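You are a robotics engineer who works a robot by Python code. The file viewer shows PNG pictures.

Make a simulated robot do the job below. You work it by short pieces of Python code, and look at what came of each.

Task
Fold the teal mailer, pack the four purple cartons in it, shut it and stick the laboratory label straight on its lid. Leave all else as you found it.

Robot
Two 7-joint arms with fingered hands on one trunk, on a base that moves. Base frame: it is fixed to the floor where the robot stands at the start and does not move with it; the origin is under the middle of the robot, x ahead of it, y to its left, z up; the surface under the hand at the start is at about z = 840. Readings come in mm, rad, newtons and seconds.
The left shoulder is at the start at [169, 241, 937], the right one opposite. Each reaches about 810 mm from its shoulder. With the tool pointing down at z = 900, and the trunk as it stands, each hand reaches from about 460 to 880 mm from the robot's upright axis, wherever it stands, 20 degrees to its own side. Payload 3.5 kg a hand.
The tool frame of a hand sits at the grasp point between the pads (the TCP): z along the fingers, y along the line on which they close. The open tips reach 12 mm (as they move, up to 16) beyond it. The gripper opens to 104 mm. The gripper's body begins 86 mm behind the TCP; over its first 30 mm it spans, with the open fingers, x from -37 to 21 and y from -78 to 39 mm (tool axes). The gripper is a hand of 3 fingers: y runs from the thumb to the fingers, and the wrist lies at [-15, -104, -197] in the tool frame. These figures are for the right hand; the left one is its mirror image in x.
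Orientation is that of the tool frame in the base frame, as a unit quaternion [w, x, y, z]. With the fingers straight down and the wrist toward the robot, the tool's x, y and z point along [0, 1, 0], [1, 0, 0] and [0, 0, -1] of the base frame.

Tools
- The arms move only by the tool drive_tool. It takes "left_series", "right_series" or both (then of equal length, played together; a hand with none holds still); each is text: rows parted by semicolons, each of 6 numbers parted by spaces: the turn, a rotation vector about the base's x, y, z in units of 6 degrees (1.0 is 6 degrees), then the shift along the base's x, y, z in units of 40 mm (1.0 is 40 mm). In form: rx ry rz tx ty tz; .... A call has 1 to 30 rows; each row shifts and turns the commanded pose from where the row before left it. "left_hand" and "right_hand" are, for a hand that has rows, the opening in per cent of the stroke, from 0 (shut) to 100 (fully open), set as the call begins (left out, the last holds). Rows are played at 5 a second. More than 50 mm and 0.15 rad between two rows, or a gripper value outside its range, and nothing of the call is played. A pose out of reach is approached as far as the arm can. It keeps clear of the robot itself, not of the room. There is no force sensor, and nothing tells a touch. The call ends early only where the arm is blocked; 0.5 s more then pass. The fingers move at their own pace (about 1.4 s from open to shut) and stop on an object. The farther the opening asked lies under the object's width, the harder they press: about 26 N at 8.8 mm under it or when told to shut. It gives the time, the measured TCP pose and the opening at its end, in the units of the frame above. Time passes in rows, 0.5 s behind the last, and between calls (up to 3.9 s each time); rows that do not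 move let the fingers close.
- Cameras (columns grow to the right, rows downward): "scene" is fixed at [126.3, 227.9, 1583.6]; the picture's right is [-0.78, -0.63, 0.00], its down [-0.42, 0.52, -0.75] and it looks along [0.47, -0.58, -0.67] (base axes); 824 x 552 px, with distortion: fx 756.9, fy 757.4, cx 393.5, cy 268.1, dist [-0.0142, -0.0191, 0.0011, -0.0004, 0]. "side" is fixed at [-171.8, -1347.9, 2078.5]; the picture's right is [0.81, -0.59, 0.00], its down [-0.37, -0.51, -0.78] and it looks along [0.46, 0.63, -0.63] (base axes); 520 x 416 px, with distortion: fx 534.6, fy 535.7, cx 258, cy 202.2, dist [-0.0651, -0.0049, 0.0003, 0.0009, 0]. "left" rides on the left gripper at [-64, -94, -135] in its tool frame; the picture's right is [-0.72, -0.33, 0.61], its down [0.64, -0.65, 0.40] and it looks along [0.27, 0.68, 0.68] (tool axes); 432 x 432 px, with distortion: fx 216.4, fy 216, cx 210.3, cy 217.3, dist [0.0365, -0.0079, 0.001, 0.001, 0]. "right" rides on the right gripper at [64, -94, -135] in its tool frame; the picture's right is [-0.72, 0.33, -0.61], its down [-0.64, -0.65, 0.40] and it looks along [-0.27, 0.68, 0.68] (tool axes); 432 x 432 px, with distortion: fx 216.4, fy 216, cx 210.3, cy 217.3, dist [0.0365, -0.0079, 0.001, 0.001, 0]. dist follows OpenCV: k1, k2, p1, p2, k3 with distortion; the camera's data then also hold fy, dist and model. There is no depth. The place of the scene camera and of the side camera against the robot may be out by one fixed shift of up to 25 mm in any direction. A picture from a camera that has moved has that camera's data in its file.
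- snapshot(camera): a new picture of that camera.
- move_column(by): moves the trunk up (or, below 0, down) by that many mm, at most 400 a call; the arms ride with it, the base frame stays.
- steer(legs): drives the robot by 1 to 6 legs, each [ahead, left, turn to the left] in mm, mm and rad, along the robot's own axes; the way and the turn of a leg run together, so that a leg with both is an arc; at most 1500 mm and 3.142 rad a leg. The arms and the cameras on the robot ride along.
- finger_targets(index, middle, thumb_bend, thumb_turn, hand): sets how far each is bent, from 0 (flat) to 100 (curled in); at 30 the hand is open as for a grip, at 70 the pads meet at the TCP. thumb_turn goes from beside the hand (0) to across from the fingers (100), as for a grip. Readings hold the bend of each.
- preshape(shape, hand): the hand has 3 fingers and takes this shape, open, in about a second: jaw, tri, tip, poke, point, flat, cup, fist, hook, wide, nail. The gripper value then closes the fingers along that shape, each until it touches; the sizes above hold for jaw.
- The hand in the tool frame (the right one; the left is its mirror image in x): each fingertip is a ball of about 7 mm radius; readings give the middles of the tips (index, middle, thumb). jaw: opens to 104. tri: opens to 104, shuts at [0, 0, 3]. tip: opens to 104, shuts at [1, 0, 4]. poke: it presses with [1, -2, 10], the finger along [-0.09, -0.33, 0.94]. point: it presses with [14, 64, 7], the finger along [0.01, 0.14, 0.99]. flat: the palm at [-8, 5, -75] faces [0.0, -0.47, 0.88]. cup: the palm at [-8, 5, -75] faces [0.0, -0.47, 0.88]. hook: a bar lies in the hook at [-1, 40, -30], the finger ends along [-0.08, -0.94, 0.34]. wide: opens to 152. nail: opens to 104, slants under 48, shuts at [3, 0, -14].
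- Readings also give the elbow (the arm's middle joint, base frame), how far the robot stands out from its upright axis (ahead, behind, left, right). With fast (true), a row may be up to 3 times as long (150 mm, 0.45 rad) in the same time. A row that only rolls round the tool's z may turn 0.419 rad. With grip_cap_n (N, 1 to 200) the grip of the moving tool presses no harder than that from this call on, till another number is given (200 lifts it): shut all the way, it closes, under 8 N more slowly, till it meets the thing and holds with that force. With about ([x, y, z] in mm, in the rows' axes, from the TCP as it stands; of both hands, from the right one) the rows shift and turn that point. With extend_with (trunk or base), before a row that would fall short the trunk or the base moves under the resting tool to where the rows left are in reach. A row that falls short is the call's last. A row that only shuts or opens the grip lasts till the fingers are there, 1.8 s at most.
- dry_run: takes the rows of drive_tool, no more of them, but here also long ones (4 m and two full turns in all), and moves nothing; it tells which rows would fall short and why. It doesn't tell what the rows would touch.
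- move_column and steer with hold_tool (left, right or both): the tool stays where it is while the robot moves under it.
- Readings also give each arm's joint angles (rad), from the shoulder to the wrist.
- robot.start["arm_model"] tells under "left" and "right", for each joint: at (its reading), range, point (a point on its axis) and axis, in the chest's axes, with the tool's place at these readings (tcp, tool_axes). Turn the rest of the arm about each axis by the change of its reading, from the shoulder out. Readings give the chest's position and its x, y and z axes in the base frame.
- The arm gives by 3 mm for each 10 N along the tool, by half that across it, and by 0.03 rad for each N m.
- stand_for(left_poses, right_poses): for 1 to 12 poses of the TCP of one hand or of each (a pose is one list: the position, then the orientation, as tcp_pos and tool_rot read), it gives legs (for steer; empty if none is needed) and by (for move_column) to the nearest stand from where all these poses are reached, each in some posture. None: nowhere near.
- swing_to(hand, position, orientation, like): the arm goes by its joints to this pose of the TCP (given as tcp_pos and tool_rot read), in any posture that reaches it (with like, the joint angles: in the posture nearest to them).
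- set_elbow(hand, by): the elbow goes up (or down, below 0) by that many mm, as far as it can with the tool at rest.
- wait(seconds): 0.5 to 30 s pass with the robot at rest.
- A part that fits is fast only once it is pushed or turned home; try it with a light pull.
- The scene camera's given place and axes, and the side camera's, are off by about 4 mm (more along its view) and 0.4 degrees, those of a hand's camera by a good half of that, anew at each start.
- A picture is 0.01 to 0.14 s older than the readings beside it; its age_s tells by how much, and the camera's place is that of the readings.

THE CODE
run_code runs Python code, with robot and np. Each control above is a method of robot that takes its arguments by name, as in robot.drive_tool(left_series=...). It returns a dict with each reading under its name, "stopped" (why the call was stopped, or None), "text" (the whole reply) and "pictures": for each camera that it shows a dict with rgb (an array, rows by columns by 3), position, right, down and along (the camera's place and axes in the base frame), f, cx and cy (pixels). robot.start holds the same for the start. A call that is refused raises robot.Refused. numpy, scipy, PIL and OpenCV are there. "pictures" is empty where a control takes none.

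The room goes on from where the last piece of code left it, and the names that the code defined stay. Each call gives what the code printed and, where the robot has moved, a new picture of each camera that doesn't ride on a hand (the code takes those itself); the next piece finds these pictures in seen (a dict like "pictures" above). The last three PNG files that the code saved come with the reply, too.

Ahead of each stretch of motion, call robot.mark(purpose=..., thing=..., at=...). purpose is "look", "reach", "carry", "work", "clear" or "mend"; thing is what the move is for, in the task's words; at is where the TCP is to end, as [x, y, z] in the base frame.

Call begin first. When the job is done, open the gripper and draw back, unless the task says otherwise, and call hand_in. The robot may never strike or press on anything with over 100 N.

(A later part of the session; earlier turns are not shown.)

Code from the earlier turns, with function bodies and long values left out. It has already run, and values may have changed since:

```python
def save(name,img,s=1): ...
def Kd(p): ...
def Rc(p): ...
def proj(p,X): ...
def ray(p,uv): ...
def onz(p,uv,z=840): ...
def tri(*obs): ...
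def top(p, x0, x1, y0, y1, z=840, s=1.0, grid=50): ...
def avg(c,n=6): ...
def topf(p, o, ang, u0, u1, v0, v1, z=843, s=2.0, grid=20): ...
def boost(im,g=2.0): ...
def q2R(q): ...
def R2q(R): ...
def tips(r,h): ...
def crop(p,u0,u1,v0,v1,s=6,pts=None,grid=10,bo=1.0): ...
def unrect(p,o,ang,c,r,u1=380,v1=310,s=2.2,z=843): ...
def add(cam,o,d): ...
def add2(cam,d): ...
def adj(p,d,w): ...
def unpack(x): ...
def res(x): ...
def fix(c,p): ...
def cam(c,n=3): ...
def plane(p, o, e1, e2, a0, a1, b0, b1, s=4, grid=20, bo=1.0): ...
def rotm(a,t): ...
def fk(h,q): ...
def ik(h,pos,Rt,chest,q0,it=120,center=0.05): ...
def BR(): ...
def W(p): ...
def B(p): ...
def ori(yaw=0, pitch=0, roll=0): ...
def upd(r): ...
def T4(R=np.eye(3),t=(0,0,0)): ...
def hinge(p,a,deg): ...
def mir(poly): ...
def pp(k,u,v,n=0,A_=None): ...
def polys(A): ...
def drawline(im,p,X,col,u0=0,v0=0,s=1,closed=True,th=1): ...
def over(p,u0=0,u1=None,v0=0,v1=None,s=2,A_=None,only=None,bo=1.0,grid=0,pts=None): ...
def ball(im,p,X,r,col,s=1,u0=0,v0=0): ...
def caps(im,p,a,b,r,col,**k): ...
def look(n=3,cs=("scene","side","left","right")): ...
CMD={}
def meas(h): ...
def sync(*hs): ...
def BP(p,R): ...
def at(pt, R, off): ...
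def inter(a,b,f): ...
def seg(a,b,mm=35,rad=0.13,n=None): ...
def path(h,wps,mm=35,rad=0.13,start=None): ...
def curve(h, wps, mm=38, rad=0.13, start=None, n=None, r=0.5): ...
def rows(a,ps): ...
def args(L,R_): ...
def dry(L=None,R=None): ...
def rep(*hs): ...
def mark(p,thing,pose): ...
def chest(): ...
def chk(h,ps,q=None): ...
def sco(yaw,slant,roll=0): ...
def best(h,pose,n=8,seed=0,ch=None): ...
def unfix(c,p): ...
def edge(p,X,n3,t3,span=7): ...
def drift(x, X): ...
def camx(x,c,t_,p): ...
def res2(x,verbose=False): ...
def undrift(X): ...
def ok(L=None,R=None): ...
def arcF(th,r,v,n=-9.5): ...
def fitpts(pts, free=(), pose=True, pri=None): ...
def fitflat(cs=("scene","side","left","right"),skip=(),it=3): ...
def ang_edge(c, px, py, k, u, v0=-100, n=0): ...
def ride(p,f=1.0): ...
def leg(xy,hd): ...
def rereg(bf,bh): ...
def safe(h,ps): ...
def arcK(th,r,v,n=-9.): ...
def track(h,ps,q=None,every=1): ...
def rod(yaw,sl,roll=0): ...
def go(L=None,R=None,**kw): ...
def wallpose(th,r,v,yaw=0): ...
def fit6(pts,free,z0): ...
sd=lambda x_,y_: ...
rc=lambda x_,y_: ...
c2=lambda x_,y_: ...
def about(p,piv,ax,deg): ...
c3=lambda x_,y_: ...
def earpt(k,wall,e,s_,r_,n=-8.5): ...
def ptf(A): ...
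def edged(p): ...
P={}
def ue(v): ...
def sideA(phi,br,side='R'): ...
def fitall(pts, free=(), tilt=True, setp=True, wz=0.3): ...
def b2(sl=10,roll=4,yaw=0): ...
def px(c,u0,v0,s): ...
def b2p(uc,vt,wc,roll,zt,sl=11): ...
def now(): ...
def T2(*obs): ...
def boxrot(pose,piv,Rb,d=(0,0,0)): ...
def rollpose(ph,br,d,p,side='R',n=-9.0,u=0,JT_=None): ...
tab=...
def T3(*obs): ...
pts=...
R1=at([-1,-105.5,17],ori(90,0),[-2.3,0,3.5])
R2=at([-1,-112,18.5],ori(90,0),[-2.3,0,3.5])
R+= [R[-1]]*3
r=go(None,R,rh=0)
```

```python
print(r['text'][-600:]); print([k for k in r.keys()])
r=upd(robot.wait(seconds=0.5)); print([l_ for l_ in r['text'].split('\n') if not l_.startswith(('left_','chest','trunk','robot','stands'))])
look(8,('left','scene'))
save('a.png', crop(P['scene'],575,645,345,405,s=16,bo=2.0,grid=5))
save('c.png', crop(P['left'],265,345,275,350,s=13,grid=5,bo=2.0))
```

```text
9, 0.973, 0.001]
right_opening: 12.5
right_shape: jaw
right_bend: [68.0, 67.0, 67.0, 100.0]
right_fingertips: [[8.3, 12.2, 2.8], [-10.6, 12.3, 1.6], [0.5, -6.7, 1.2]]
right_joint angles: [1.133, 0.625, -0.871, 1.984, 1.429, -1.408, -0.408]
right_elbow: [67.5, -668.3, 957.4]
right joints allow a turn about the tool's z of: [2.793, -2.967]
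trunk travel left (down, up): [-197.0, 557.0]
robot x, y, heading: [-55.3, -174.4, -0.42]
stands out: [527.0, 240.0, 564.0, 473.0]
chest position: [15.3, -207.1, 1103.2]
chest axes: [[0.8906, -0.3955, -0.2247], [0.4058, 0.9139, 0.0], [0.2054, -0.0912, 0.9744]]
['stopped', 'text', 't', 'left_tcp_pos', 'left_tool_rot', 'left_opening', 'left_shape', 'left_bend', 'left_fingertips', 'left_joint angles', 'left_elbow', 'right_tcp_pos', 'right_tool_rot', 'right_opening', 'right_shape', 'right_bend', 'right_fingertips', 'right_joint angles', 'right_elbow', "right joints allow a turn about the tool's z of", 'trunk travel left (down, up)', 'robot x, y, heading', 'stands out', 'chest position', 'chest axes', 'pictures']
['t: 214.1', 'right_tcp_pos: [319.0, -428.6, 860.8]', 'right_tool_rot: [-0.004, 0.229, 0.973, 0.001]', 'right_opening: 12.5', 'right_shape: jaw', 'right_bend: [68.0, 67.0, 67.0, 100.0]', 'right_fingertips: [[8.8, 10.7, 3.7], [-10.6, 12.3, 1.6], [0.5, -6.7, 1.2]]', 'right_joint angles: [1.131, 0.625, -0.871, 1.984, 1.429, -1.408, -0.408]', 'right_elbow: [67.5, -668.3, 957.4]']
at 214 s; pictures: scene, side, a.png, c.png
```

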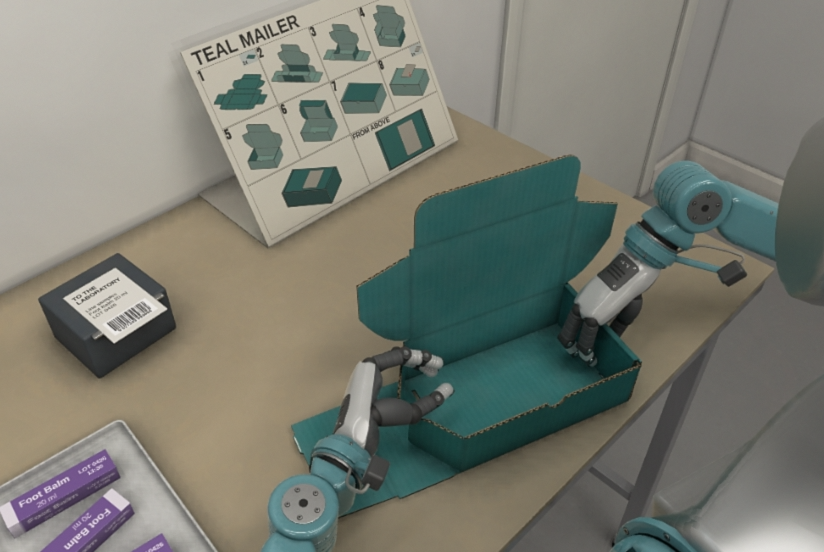

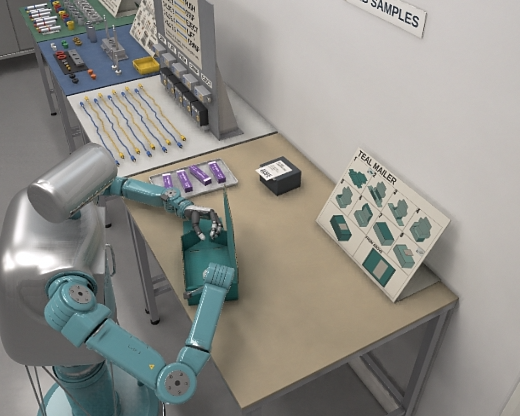

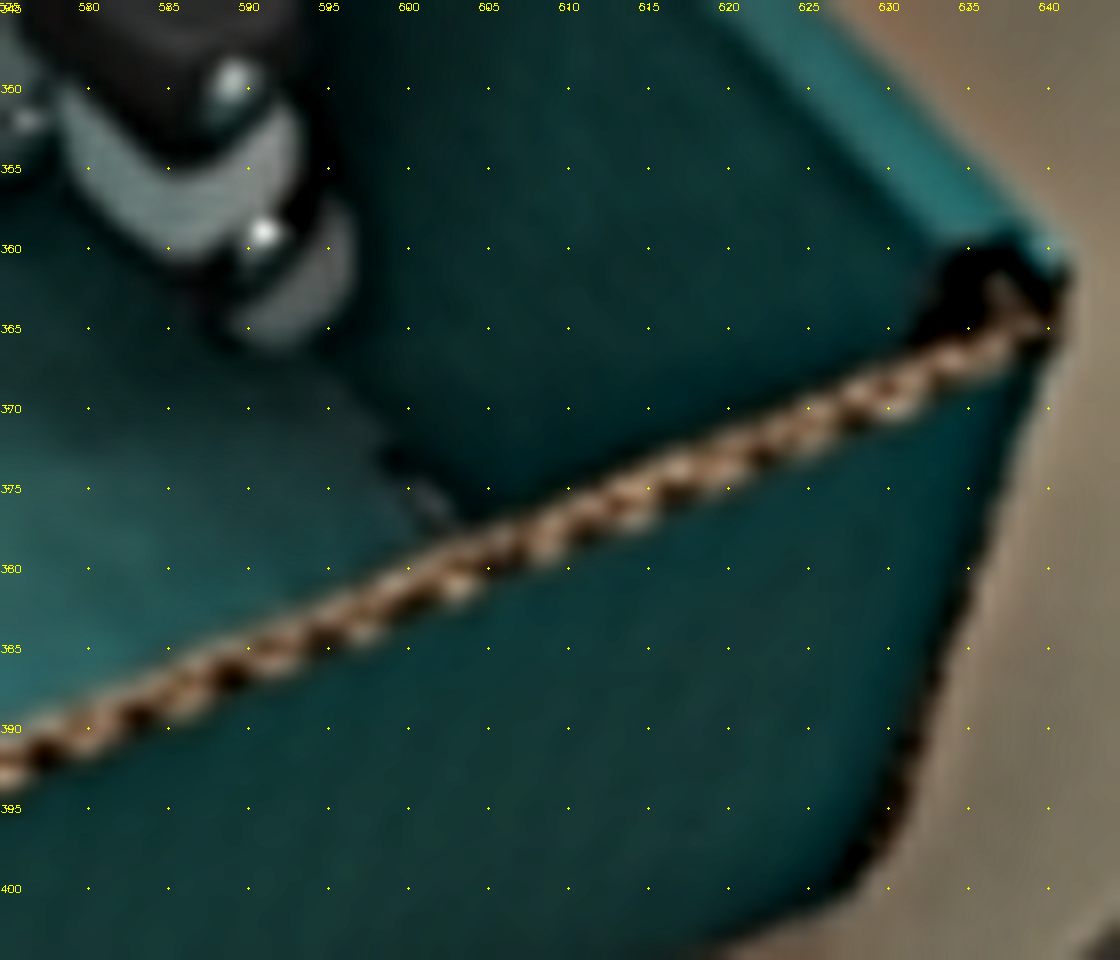

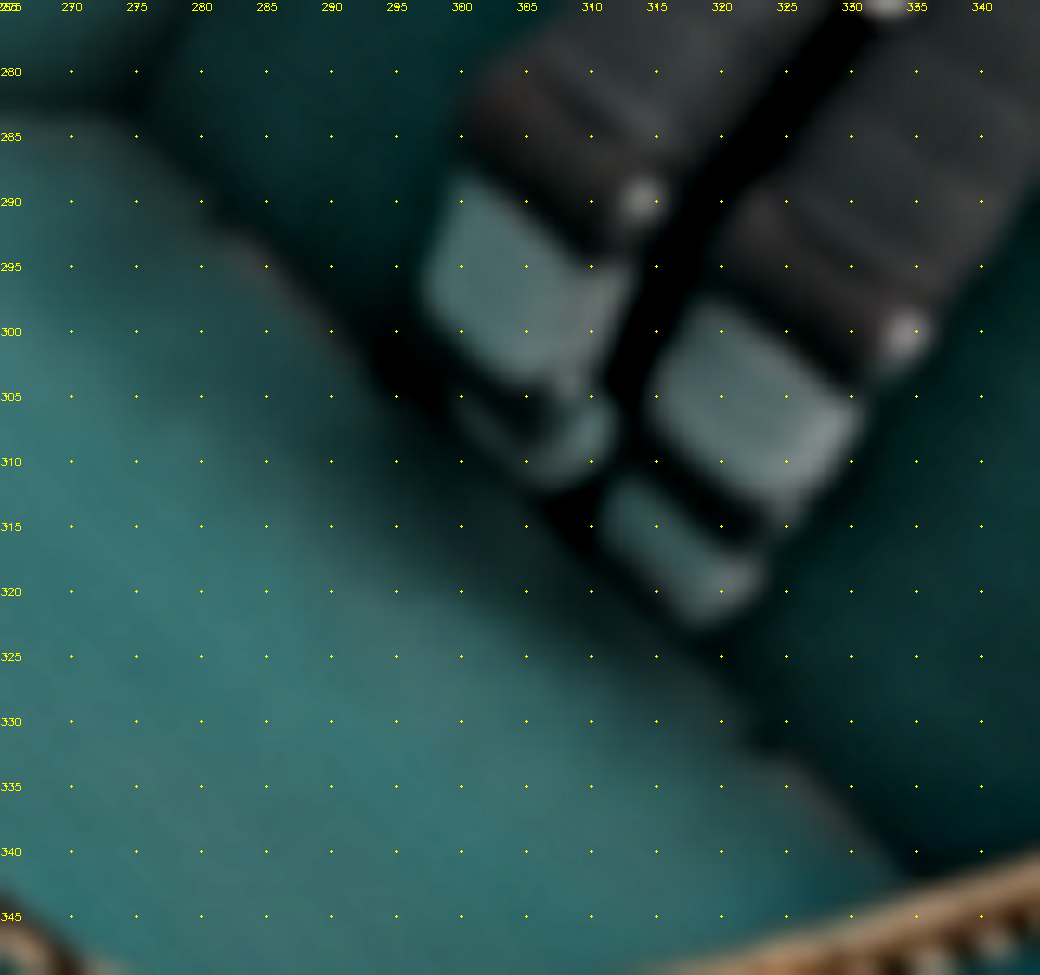

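```python
pts=[('scene','F',-143,-114,0,639,364),('left','F',-143,-114,0,401.5,325.5),('left','F',-143,114,0,289,361),('right','OR',-73,-117.5,-1.5,316/2.5-.5,536/2.5-.5),('right','OR',73,-117.5,-1.5,628/2.5-.5,784/2.5-.5),('scene','OR',-73,-189,-1.5,641,361),('scene','OR',-73,-117.5,-1.5,628,400),('scene','K',143,-114,0,563.5,283),('left','K',143,-114,1.5,294,249),('scene','OL',-73,189,1.5,399,498),('scene','IL',67,264,1.5,291,426)]
z=fitall(pts,free=('F','K','OR'),tilt=False,setp=True)
JL=np.array([2.3,32.6,3.8])
Lw=[b2p(4,110,86,12,5,15),b2p(-2,146,84,4,5,20),b2p(-2,146,47,0,5,22)]
L1=curve('left',Lw,mm=16,rad=0.06)
L2=path('left',[b2p(-2,71,46,0,5,22)],mm=20,start=L1[-1])
L3=path('left',[b2p(-2,135,47,0,5,22)],mm=22,start=L2[-1])
L4=curve('left',[b2p(-2,190,70,0,5,28),at([0,288,88],ori(-90,48),JL)],mm=40,rad=0.14,start=L3[-1])
print(len(L1),len(L2),len(L3),len(L4))
q=track('left',L1+L2+L3+L4,every=2)
Lq=[rollpose(*t_,side='L',JT_=JL)[0] for t_ in tab]
q=track('left',Lq+[at([0,114,18],ori(-90,0),[2.3,0,3.5])],q=q,every=2)
rep()
save('a.png', over(P['scene'],280,760,120,540,s=3))
```

```text
d [-1.1  3.3  0. ] yaw/pitch/roll [ 0.  0. -0.] {'F': 87.1, 'K': 87.8, 'OR': 89.6}
res [('leF', [-4.0, 0.5]), ('leF', [1.7, -0.6]), ('riOR', [-0.9, 1.7]), ('leK', [-1.5, 1.9]), ('scIL', [-2.5, -0.2])]
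{'O': array([ 373.73, -324.68,  840.  ]), 'ang': np.float64(-0.46100302357223244)}
6 4 3 13
0 0 0.00 mg0.41 [ 0.25  1.01 -0.3   2.1   2.18 -0.4   0.02] el [-344.  439.   92.] wr [-95. 311.  95.]
2 0 0.00 mg0.38 [ 0.16  1.05 -0.13  2.14  1.97 -0.5   0.32] el [-357.  447.  103.] wr [-102.  333.  121.]
4 0 0.00 mg0.38 [ 0.11  1.03 -0.07  2.13  1.83 -0.58  0.47] el [-365.  445.   99.] wr [-106.  341.  119.]
6 0 0.00 mg0.36 [ 0.14  0.98 -0.14  2.15  1.65 -0.58  0.6 ] el [-361.  436.   86.] wr [-107.  320.  109.]
8 0 0.00 mg0.31 [ 0.23  0.93 -0.27  2.21  1.4  -0.57  0.82] el [-345.  425.   72.] wr [-107.  283.  108.]
10 0 0.00 mg0.31 [ 0.24  0.95 -0.28  2.2   1.43 -0.55  0.81] el [-345.  429.   77.] wr [-107.  286.  108.]
12 0 0.00 mg0.37 [ 0.13  1.   -0.12  2.14  1.71 -0.58  0.56] el [-363.  439.   91.] wr [-107.  328.  109.]
14 0 0.00 mg0.47 [ 0.09  0.95  0.14  2.04  1.88 -0.84  0.26] el [-371.  435.   85.] wr [-100.  386.  135.]
16 0 0.00 mg0.63 [ 0.19  0.78  0.24  1.88  1.95 -1.13 -0.1 ] el [-353.  406.   49.] wr [-85. 422. 126.]
18 0 0.00 mg0.65 [ 0.31  0.71  0.28  1.71  2.02 -1.36 -0.4 ] el [-326.  391.   37.] wr [-65. 453. 118.]
20 0 0.00 mg0.47 [ 0.43  0.71  0.25  1.53  2.1  -1.54 -0.7 ] el [-300.  391.   44.] wr [-44. 479. 113.]
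22 0 0.00 mg0.31 [ 0.55  0.76  0.15  1.35  2.19 -1.7  -1.  ] el [-277.  401.   63.] wr [-21. 502. 112.]
24 0 0.00 mg0.16 [ 0.7   0.82 -0.01  1.17  2.27 -1.84 -1.3 ] el [-254.  413.   89.] wr [  2. 521. 117.]
25 0 0.00 mg0.09 [ 0.79  0.85 -0.11  1.08  2.3  -1.92 -1.46] el [-243.  417.  103.] wr [ 13. 529. 121.]
0 0 0.00 mg0.27 [ 0.65  0.76 -0.07  1.33  2.32 -1.74 -1.38] el [-258.  398.   69.] wr [ 13. 463. 102.]
2 0 0.00 mg0.35 [ 0.64  0.74 -0.05  1.48  2.27 -1.66 -1.26] el [-256.  394.   66.] wr [ 13. 432. 132.]
4 0 0.00 mg0.47 [ 0.69  0.73 -0.1   1.66  2.18 -1.54 -1.11] el [-247.  392.   68.] wr [ 13. 383. 172.]
6 0 0.00 mg0.56 [ 0.73  0.71 -0.19  1.77  2.08 -1.45 -1.01] el [-236.  385.   68.] wr [ 13. 338. 187.]
8 0 0.00 mg0.60 [ 0.8   0.73 -0.31  1.83  1.99 -1.4  -0.93] el [-225.  388.   80.] wr [ 13. 306. 203.]
10 0 0.00 mg0.63 [ 0.88  0.76 -0.43  1.87  1.91 -1.37 -0.87] el [-215.  394.   95.] wr [ 13. 283. 214.]
12 0 0.00 mg0.61 [ 1.03  0.79 -0.63  1.91  1.8  -1.37 -0.76] el [-196.  398.  121.] wr [ 13. 248. 232.]
14 0 0.00 mg0.59 [ 1.18  0.8  -0.83  1.93  1.71 -1.37 -0.67] el [-179.  397.  144.] wr [ 13. 216. 239.]
15 0 0.00 mg0.59 [ 1.19  0.84 -0.92  1.92  1.67 -1.36 -0.7 ] el [-184.  405.  149.] wr [ 13. 218. 219.]
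left tcp(box) [ 10.32 101.91  70.4 ] err [ 0.27  0.28 -0.85] rot [ 0.06 -0.03 -0.19] open 15.9 wide bend [63.0, 64.0, 64.0, 100.0] 
   tips(box) [[22.6, 96.1, 79.4], [27.9, 101.1, 63.5], [-4.5, 99.8, 65.3]] tips(tool) [[-6.4, 14.4, 4.0], [11.0, 15.1, 2.9], [0.3, -15.6, 2.7]] 
   q [0.281, 0.99, -0.398, 2.063, 2.382, -0.346, -0.257] elbow [-338.84  434.17   85.9 ]
right tcp(box) [  -2.78 -117.42   20.8 ] err [-0.6  -2.12 -1.2 ] rot [ 0.01  0.47 -0.06] open 12.5 jaw bend [68.0, 67.0, 67.0, 100.0] 
   tips(box) [[-11.6, -106.7, 17.2], [7.8, -105.1, 19.1], [-3.3, -124.1, 19.6]] tips(tool) [[8.8, 10.7, 3.7], [-10.6, 12.3, 1.6], [0.5, -6.7, 1.2]] 
   q [1.131, 0.625, -0.871, 1.984, 1.429, -1.408, -0.408] elbow [-121.4  -443.97  117.4 ]
at 214 s; pictures: a.png
```

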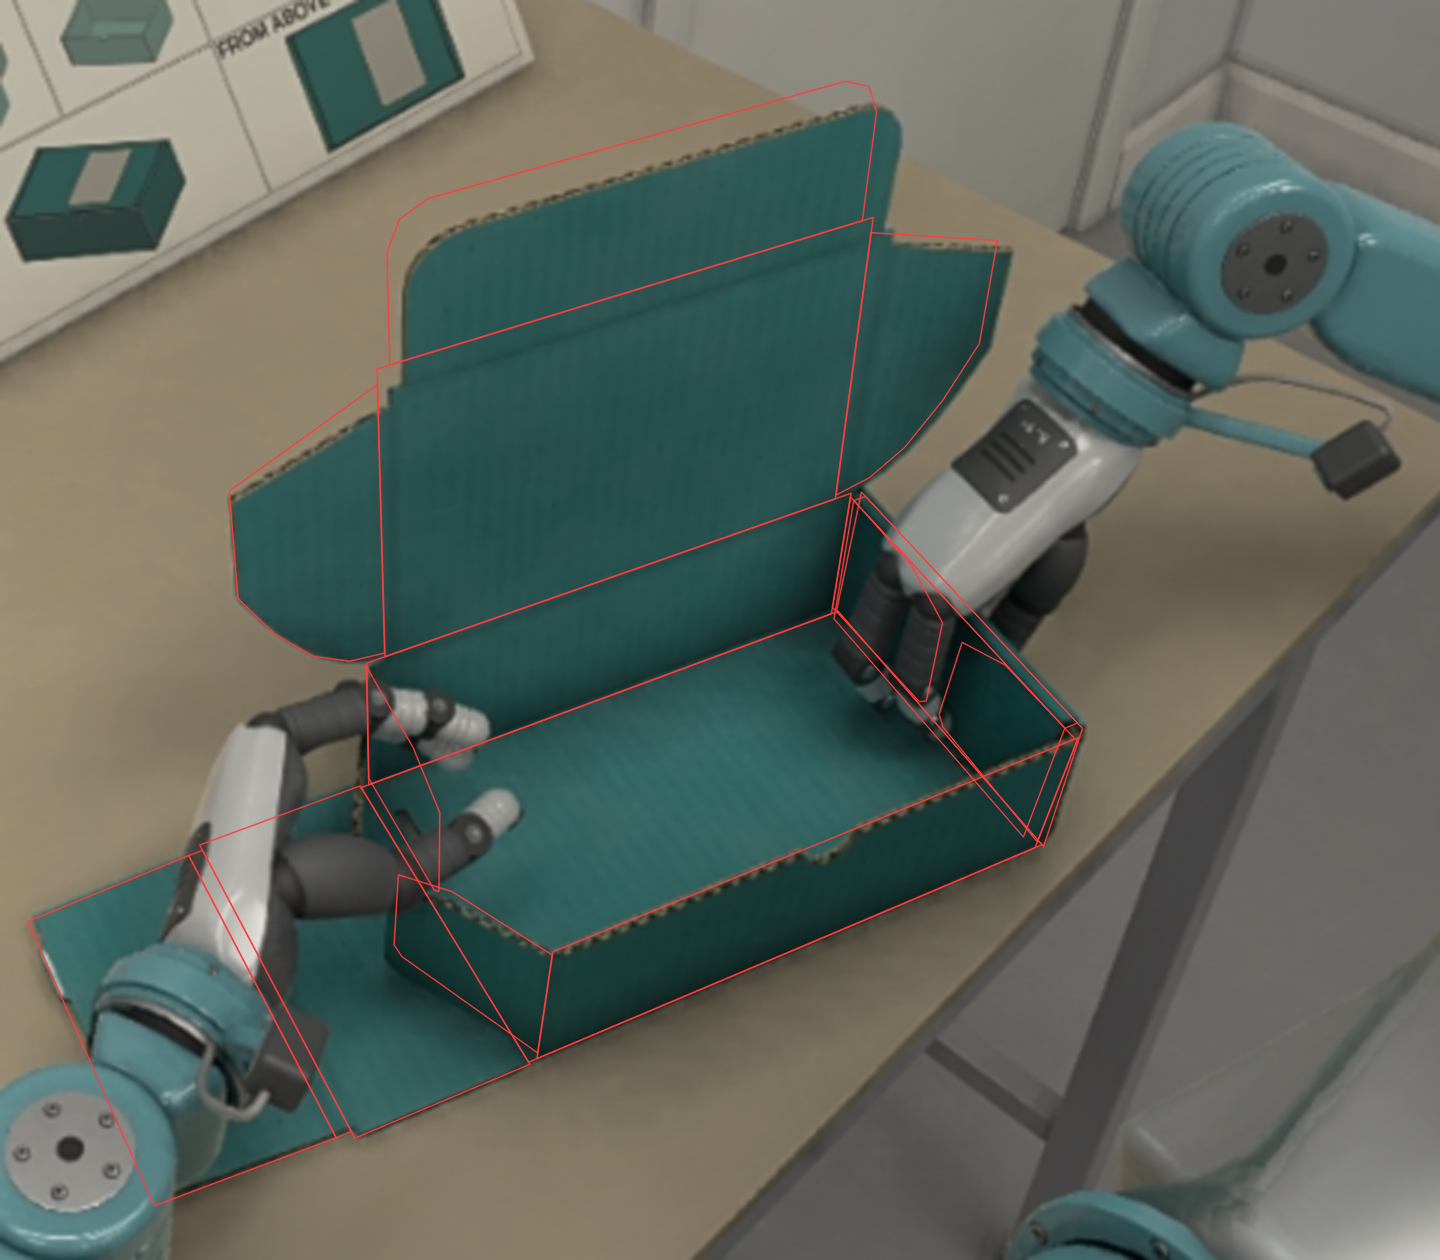

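```python
Lw=[b2p(4,112,88,12,5,15),b2p(-2,150,86,4,5,20),b2p(-2,150,47,0,5,22)]
L1=curve('left',Lw,n=8)
L2=path('left',[b2p(-2,72,46,0,5,22)],mm=20,start=L1[-1])
p0=CMD['right']; dn=lambda p,z:(p[0]+np.array([0,0,z]),p[1])
R=[dn(p0,z) for z in(-1.5,-3,-4.5,-5.5,-5.5,-5.5,-4,-2.5)]
R+=[R[-1]]*(len(L1+L2)-len(R))
mark('work','left ears of the teal mailer',L2[-1])
go(L1+L2,R,lh=49)
look(2,('left','scene','side'))
save('a.png', over(P['scene'],340,680,240,500,s=4))
save('c.png', crop(P['left'],s=2.5,u0=0,u1=432,v0=0,v1=432,grid=0))
```

```text
t 217.3 ["left joints allow a turn about the tool's z of: [0.0, -3.142]", "right joints allow a turn about the tool's z of: [2.793, -2.967]"]
left tcp(box) [-0.43 79.26 44.9 ] err [ 1.57  2.62 -2.97] rot [-0.   -0.1  -0.05] open 71.8 wide bend [43.0, 43.0, 43.0, 99.0] 
   tips(box) [[42.1, 73.2, 49.2], [42.3, 79.5, 33.3], [-41.6, 77.3, 43.9]] tips(tool) [[-6.2, 42.5, 4.0], [10.9, 42.7, 4.1], [0.1, -41.2, 2.2]] 
   q [0.73, 1.21, -0.955, 2.215, 1.1, -0.178, 1.293] elbow [-300.56  465.46  152.7 ]
right tcp(box) [  -2.56 -117.2    19.3 ] err [-0.37 -1.9  -0.2 ] rot [ 0.06  0.25 -0.06] open 11.9 jaw bend [69.0, 69.0, 67.0, 100.0] 
   tips(box) [[-11.7, -106.9, 16.8], [9.4, -105.6, 17.6], [-3.9, -125.7, 18.2]] tips(tool) [[9.1, 10.3, 2.6], [-12.0, 11.6, 1.7], [1.3, -8.5, 1.1]] 
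   q [1.127, 0.627, -0.873, 1.988, 1.422, -1.401, -0.41] elbow [-124.93 -444.28  111.7 ]
at 218 s; pictures: scene, side, a.png, c.png
```

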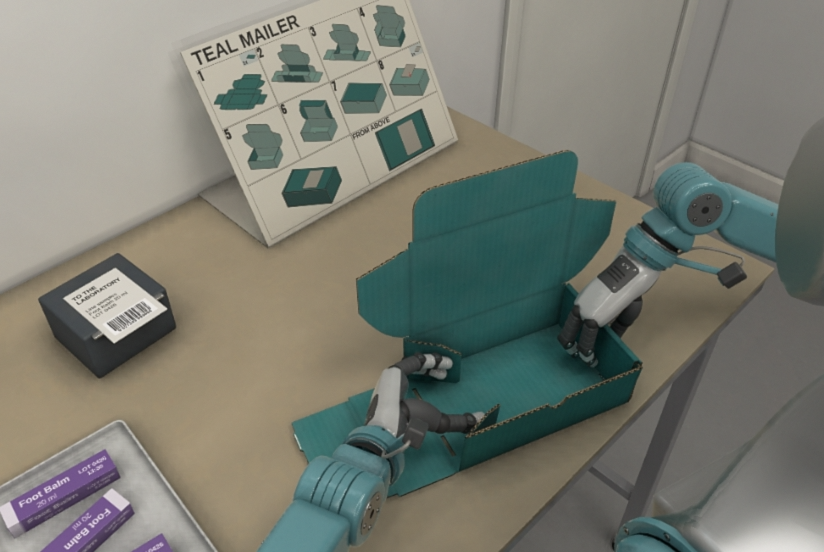

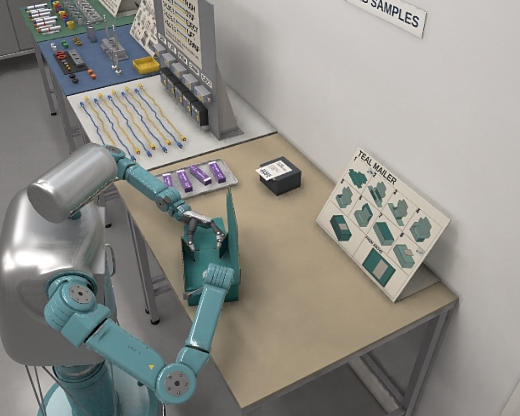

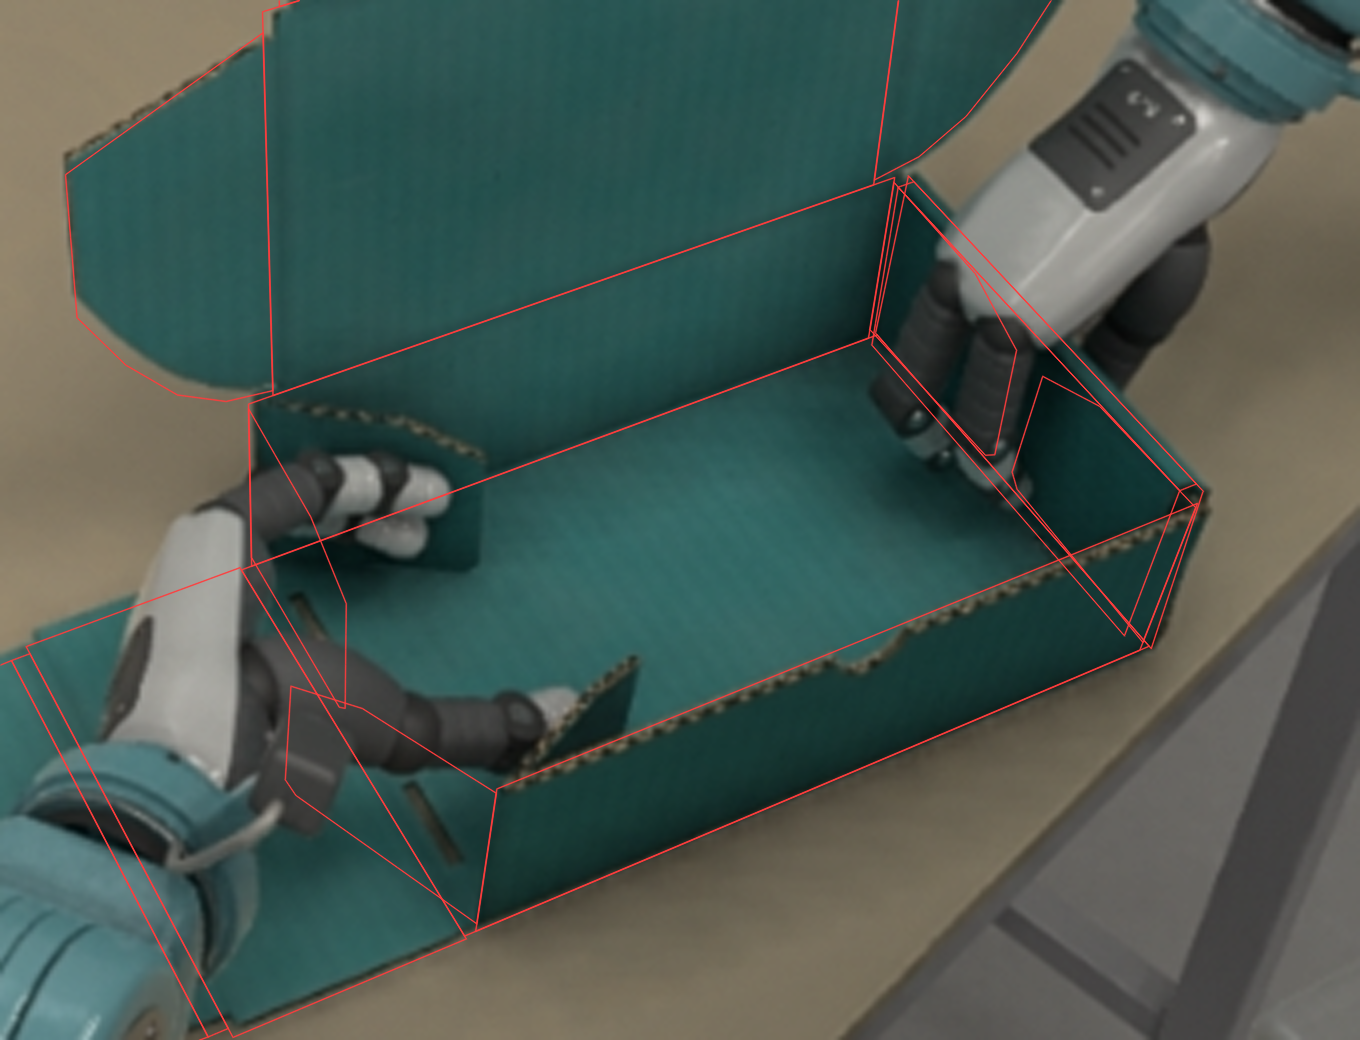

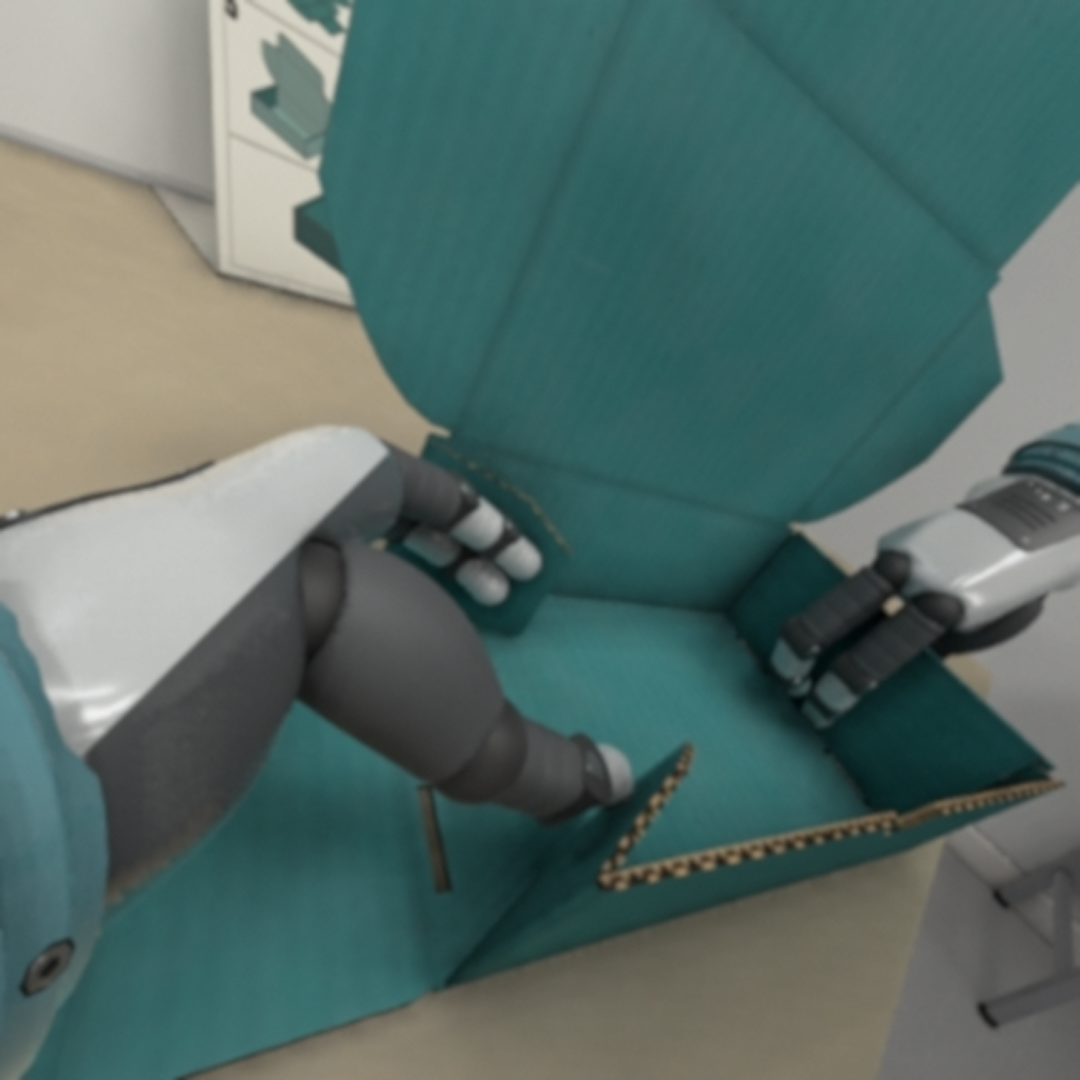

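```python
go(curve('left',[b2p(-3,71,48,0,5,22)],n=3),None,lh=58)
look(1,('left','scene'))
save('a.png', over(P['scene'],340,680,240,500,s=4))
L3=path('left',[b2p(-3,135,49,0,5,22)],mm=16)
for yw in(-90,-80,-72):
    L4=curve('left',[b2p(-2,190,75,0,5,30),at([0,286,88],ori(yw,46),JL)],mm=40,rad=0.14,start=L3[-1])
    print(yw); q=track('left',L3+L4,every=4)
```

```text
t 219.3 ["left joints allow a turn about the tool's z of: [0.0, -3.142]"]
left tcp(box) [-1.91 77.52 47.3 ] err [ 1.09  1.88 -2.57] rot [ 0.03 -0.05  0.03] open 85.0 wide bend [43.0, 40.0, 37.0, 99.0] 
   tips(box) [[38.8, 70.0, 51.3], [44.9, 78.5, 36.0], [-40.5, 72.1, 45.4]] tips(tool) [[-6.5, 40.7, 5.5], [10.9, 46.8, 3.4], [-0.3, -38.6, 5.7]] 
   q [0.71, 1.203, -0.929, 2.225, 1.073, -0.195, 1.319] elbow [-303.21  462.7   151.2 ]
-90
0 0 0.00 mg0.29 [ 0.77  1.25 -0.99  2.22  1.18 -0.15  1.24] el [-302.  470.  166.] wr [-108.  277.  110.]
4 0 0.00 mg0.36 [ 0.34  1.28 -0.5   2.15  2.05 -0.28  0.35] el [-340.  475.  163.] wr [-108.  328.  111.]
8 0 0.00 mg0.60 [ 0.16  0.91  0.18  1.91  2.02 -1.02 -0.11] el [-358.  430.   76.] wr [-85. 420. 137.]
12 0 0.00 mg0.49 [ 0.42  0.74  0.23  1.57  2.1  -1.51 -0.69] el [-302.  399.   50.] wr [-44. 477. 123.]
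16 0 0.00 mg0.18 [ 0.69  0.84 -0.02  1.21  2.26 -1.82 -1.29] el [-257.  417.   91.] wr [  2. 518. 126.]
17 0 0.00 mg0.11 [ 0.78  0.87 -0.12  1.12  2.29 -1.9  -1.44] el [-246.  421.  105.] wr [ 13. 526. 129.]
-80
0 0 0.00 mg0.29 [ 0.77  1.25 -0.99  2.22  1.18 -0.15  1.24] el [-302.  470.  166.] wr [-108.  277.  110.]
4 0 0.00 mg0.36 [ 0.34  1.28 -0.5   2.15  2.05 -0.28  0.35] el [-340.  475.  163.] wr [-108.  328.  111.]
8 0 0.00 mg0.57 [ 0.12  0.93  0.21  1.94  2.01 -0.98 -0.11] el [-365.  433.   80.] wr [-92. 418. 141.]
12 0 0.00 mg0.55 [ 0.35  0.74  0.3   1.65  2.07 -1.46 -0.71] el [-319.  399.   46.] wr [-63. 477. 128.]
16 0 0.00 mg0.26 [ 0.55  0.84  0.14  1.33  2.23 -1.74 -1.33] el [-284.  419.   79.] wr [-29. 524. 129.]
-72
0 0 0.00 mg0.29 [ 0.77  1.25 -0.99  2.22  1.18 -0.15  1.24] el [-302.  470.  166.] wr [-108.  277.  110.]
4 0 0.00 mg0.36 [ 0.34  1.28 -0.5   2.15  2.05 -0.28  0.35] el [-340.  475.  163.] wr [-108.  328.  111.]
8 0 0.00 mg0.52 [ 0.07  0.96  0.22  1.99  1.98 -0.91 -0.07] el [-373.  439.   89.] wr [-100.  413.  145.]
12 0 0.00 mg0.64 [ 0.26  0.73  0.36  1.75  2.02 -1.37 -0.65] el [-339.  398.   42.] wr [-84. 469. 132.]
16 0 0.00 mg0.38 [ 0.4   0.79  0.31  1.49  2.17 -1.63 -1.25] el [-311.  411.   60.] wr [-62. 518. 129.]
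at 219 s; pictures: scene, side, a.png
```

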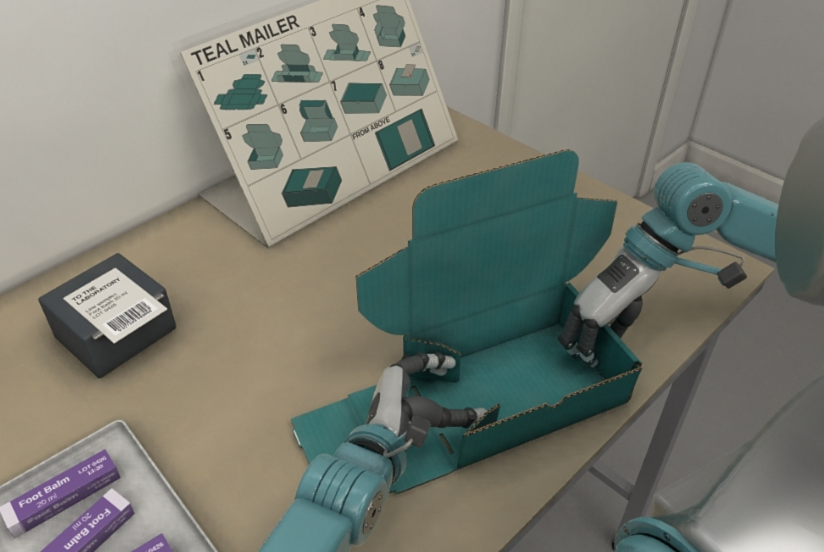

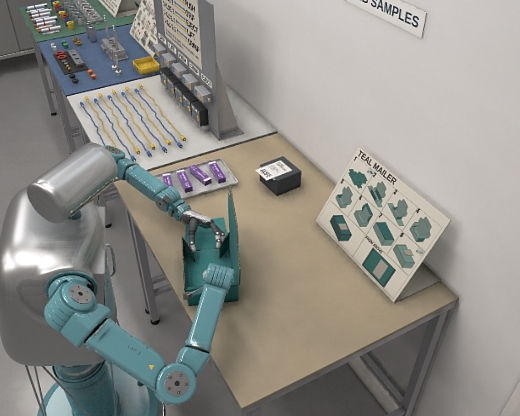

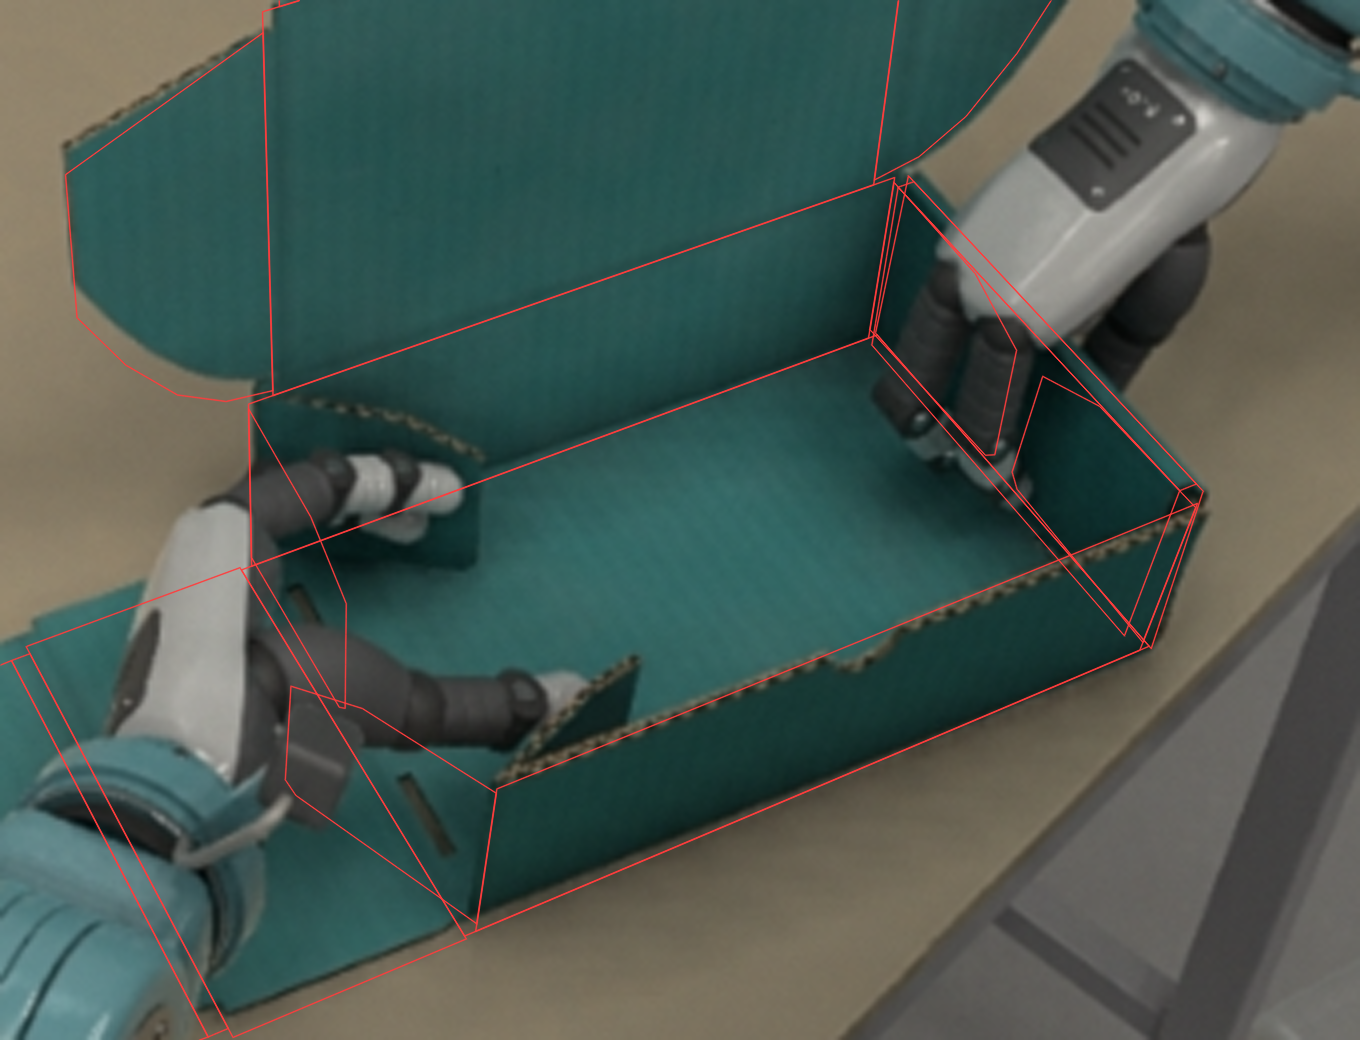

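```python
L3=path('left',[b2p(-3,135,47,0,5,22)],mm=13)
L4=curve('left',[b2p(-2,190,75,0,5,30),at([0,286,92],ori(-80,46),JL)],mm=40,rad=0.14,start=L3[-1])
mark('reach','left side wall of the teal mailer',L4[-1])
go(L3+L4[:6],None,lh=33)
look(2,('left','scene','side'))
save('a.png', over(P['scene'],280,680,240,540,s=4))
save('c.png', over(P['left'],s=2.5))
```

```text
t 222.1 ["left joints allow a turn about the tool's z of: [2.269, -3.84]"]
left tcp(box) [ -4.37 248.14  73.4 ] err [-0.23  1.35 -0.95] rot [-0.14 -0.14 -0.02] open 48.9 wide bend [51.0, 50.0, 51.0, 100.0] 
   tips(box) [[17.2, 230.9, 90.5], [27.1, 238.3, 79.8], [-29.8, 257.9, 55.2]] tips(tool) [[-5.7, 31.8, 3.4], [10.7, 31.6, 4.2], [0.3, -32.6, 3.1]] 
   q [0.129, 1.175, 0.028, 1.791, 2.492, -0.927, -0.726] elbow [-358.03  466.73  141.  ]
at 222 s; pictures: scene, side, a.png, c.png
```

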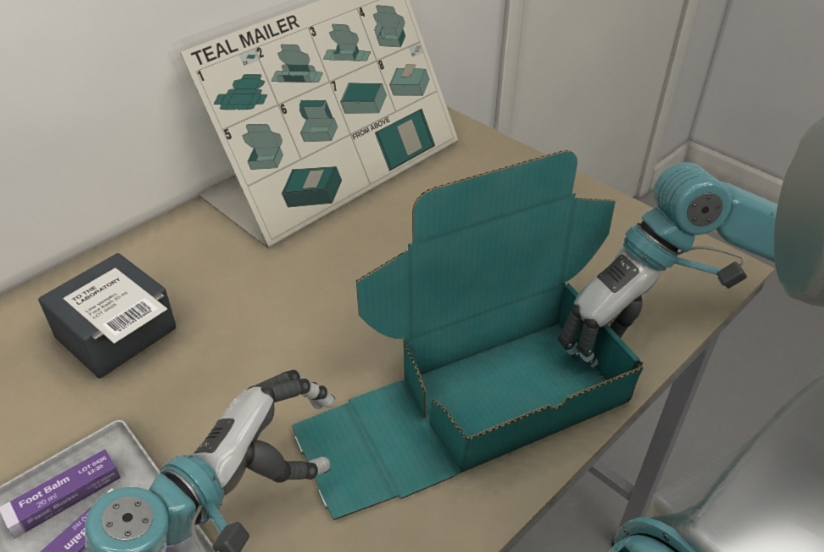

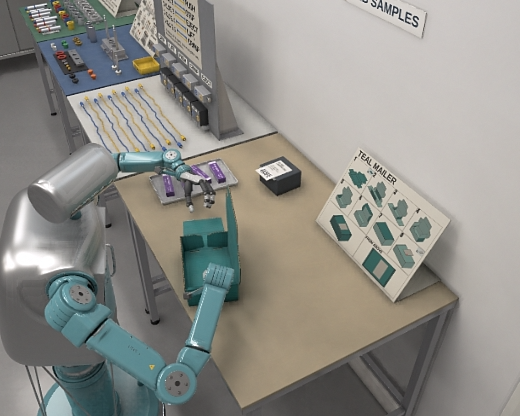

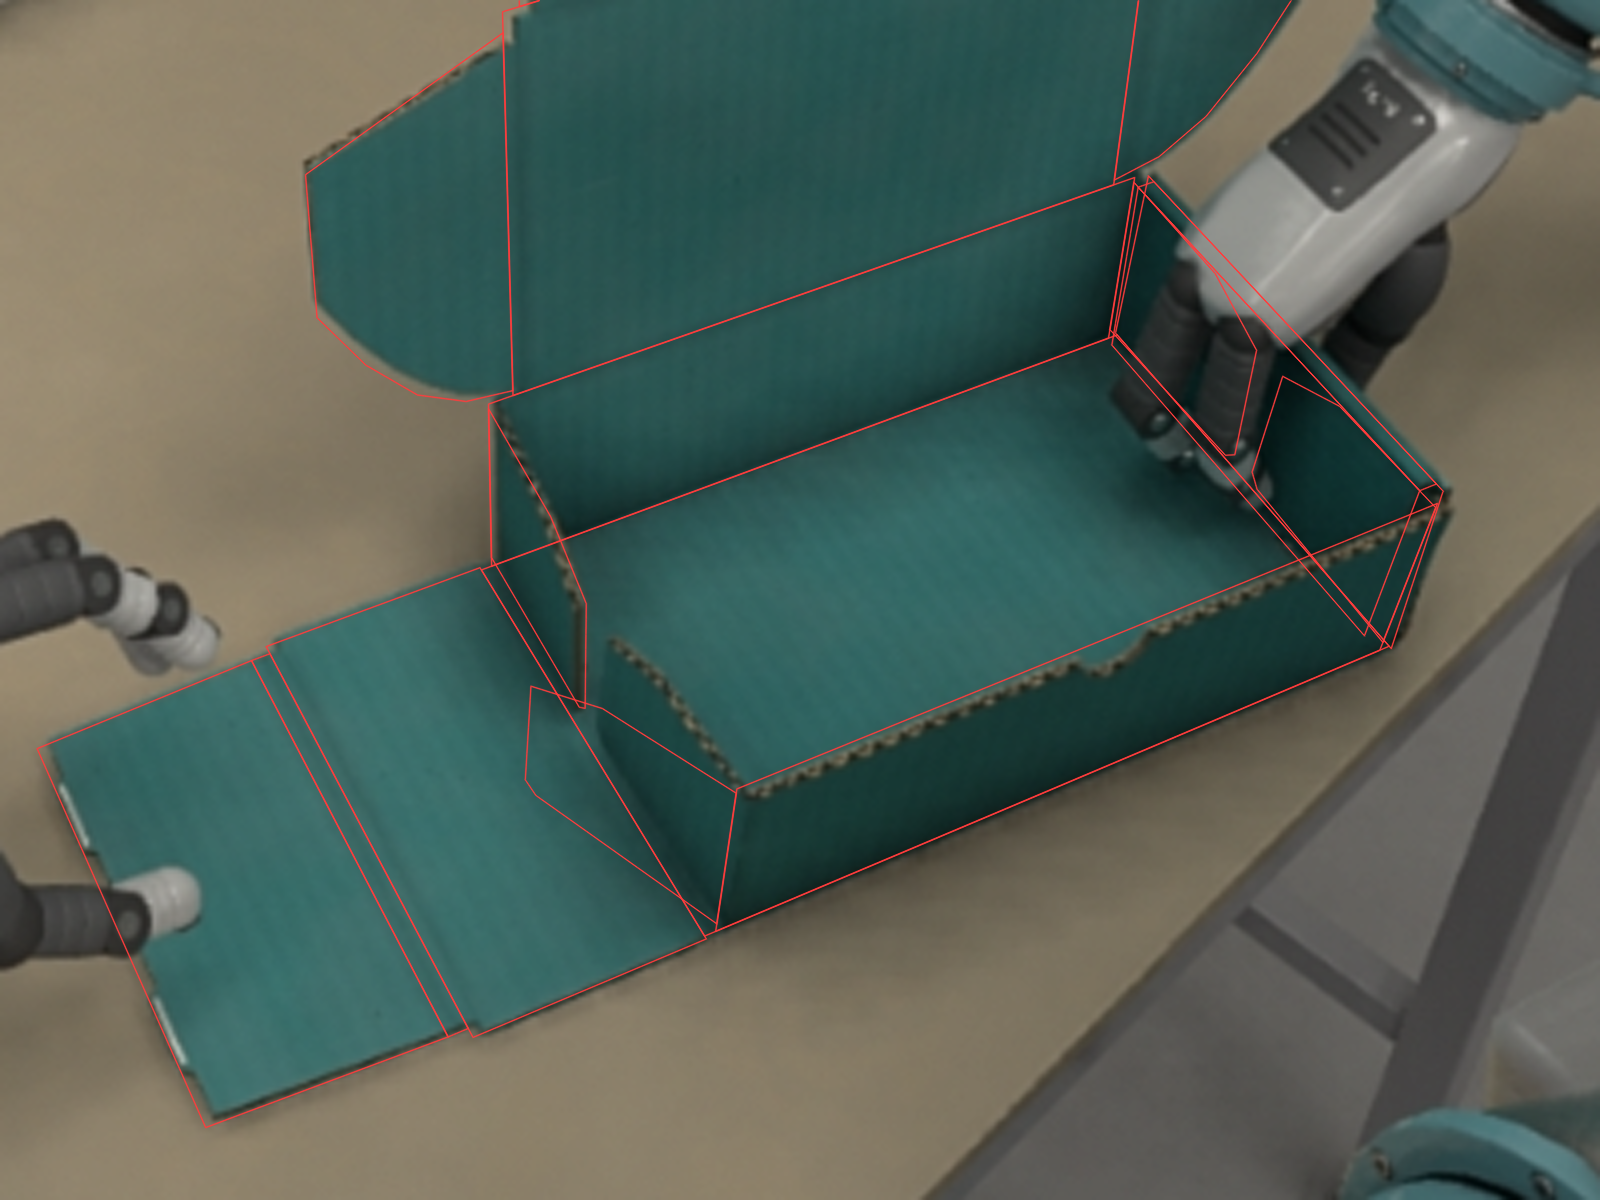

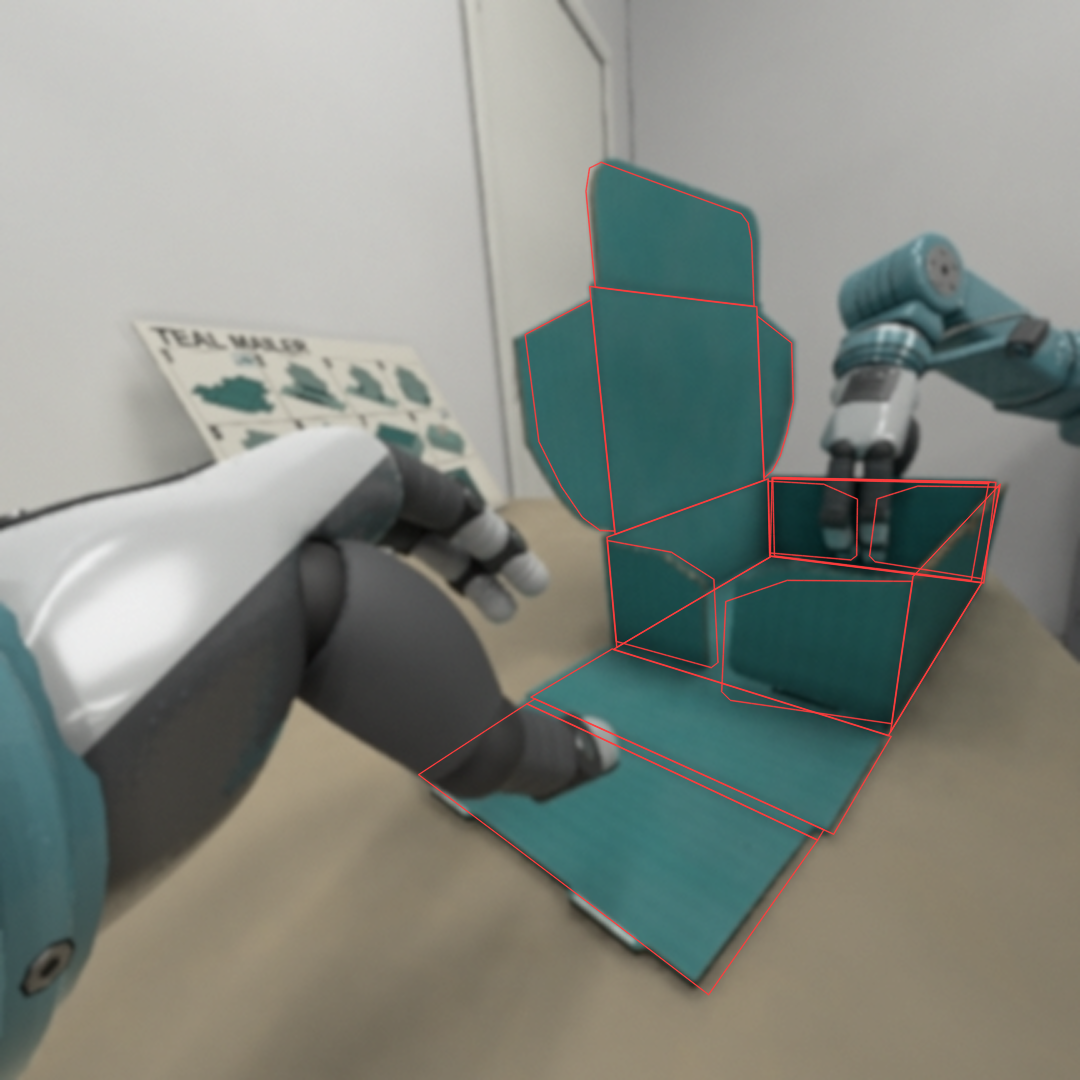

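```python
Lr=L4[6:]; n0=len(Lr)-2
R0p=CMD['right']
def tiltR(th): return boxrot(R0p,np.array([0,-120.,0]),rotm([1,0,0],np.radians(th)))
R=[R0p]*n0+[tiltR(t) for t in (2,5,8,11,14,16,17)]
L=Lr+[Lr[-1]]*(len(R)-len(Lr))
mark('work','teal mailer',R[-1])
go(L,R)
look(2,('left','scene','side'))
save('a.png', over(P['scene'],200,760,100,540,s=2.5))
save('c.png', over(P['left'],s=2.5))
```

```text
t 224.8 ["left joints allow a turn about the tool's z of: [1.571, -4.712]", "right joints allow a turn about the tool's z of: [2.967, -2.793]"]
left tcp(box) [ -6.92 311.74  68.1 ] err [-0.25  1.15 -3.09] rot [-0.33  0.09  0.09] open 48.9 wide bend [51.0, 50.0, 51.0, 100.0] 
   tips(box) [[-8.2, 286.7, 88.8], [8.0, 289.1, 88.0], [-10.2, 331.7, 42.4]] tips(tool) [[-5.7, 31.8, 3.4], [10.7, 31.6, 4.2], [0.3, -32.6, 3.1]] 
   q [0.541, 0.981, -0.031, 1.328, 2.4, -1.641, -1.426] elbow [-293.3   438.48  104.9 ]
right tcp(box) [  -0.25 -122.75   20.1 ] err [ 1.94 -1.54  0.08] rot [-0.15  0.17  0.04] open 12.4 jaw bend [69.0, 69.0, 67.0, 100.0] 
   tips(box) [[-7.3, -112.4, 19.4], [9.7, -111.9, 21.8], [-1.6, -130.6, 16.6]] tips(tool) [[7.0, 9.7, 3.7], [-9.9, 10.9, 1.5], [1.3, -8.5, 1.1]] 
   q [0.918, 0.733, -0.709, 1.988, 1.611, -1.183, -0.658] elbow [-166.69 -472.16   89.6 ]
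at 225 s; pictures: scene, side, a.png, c.png
```

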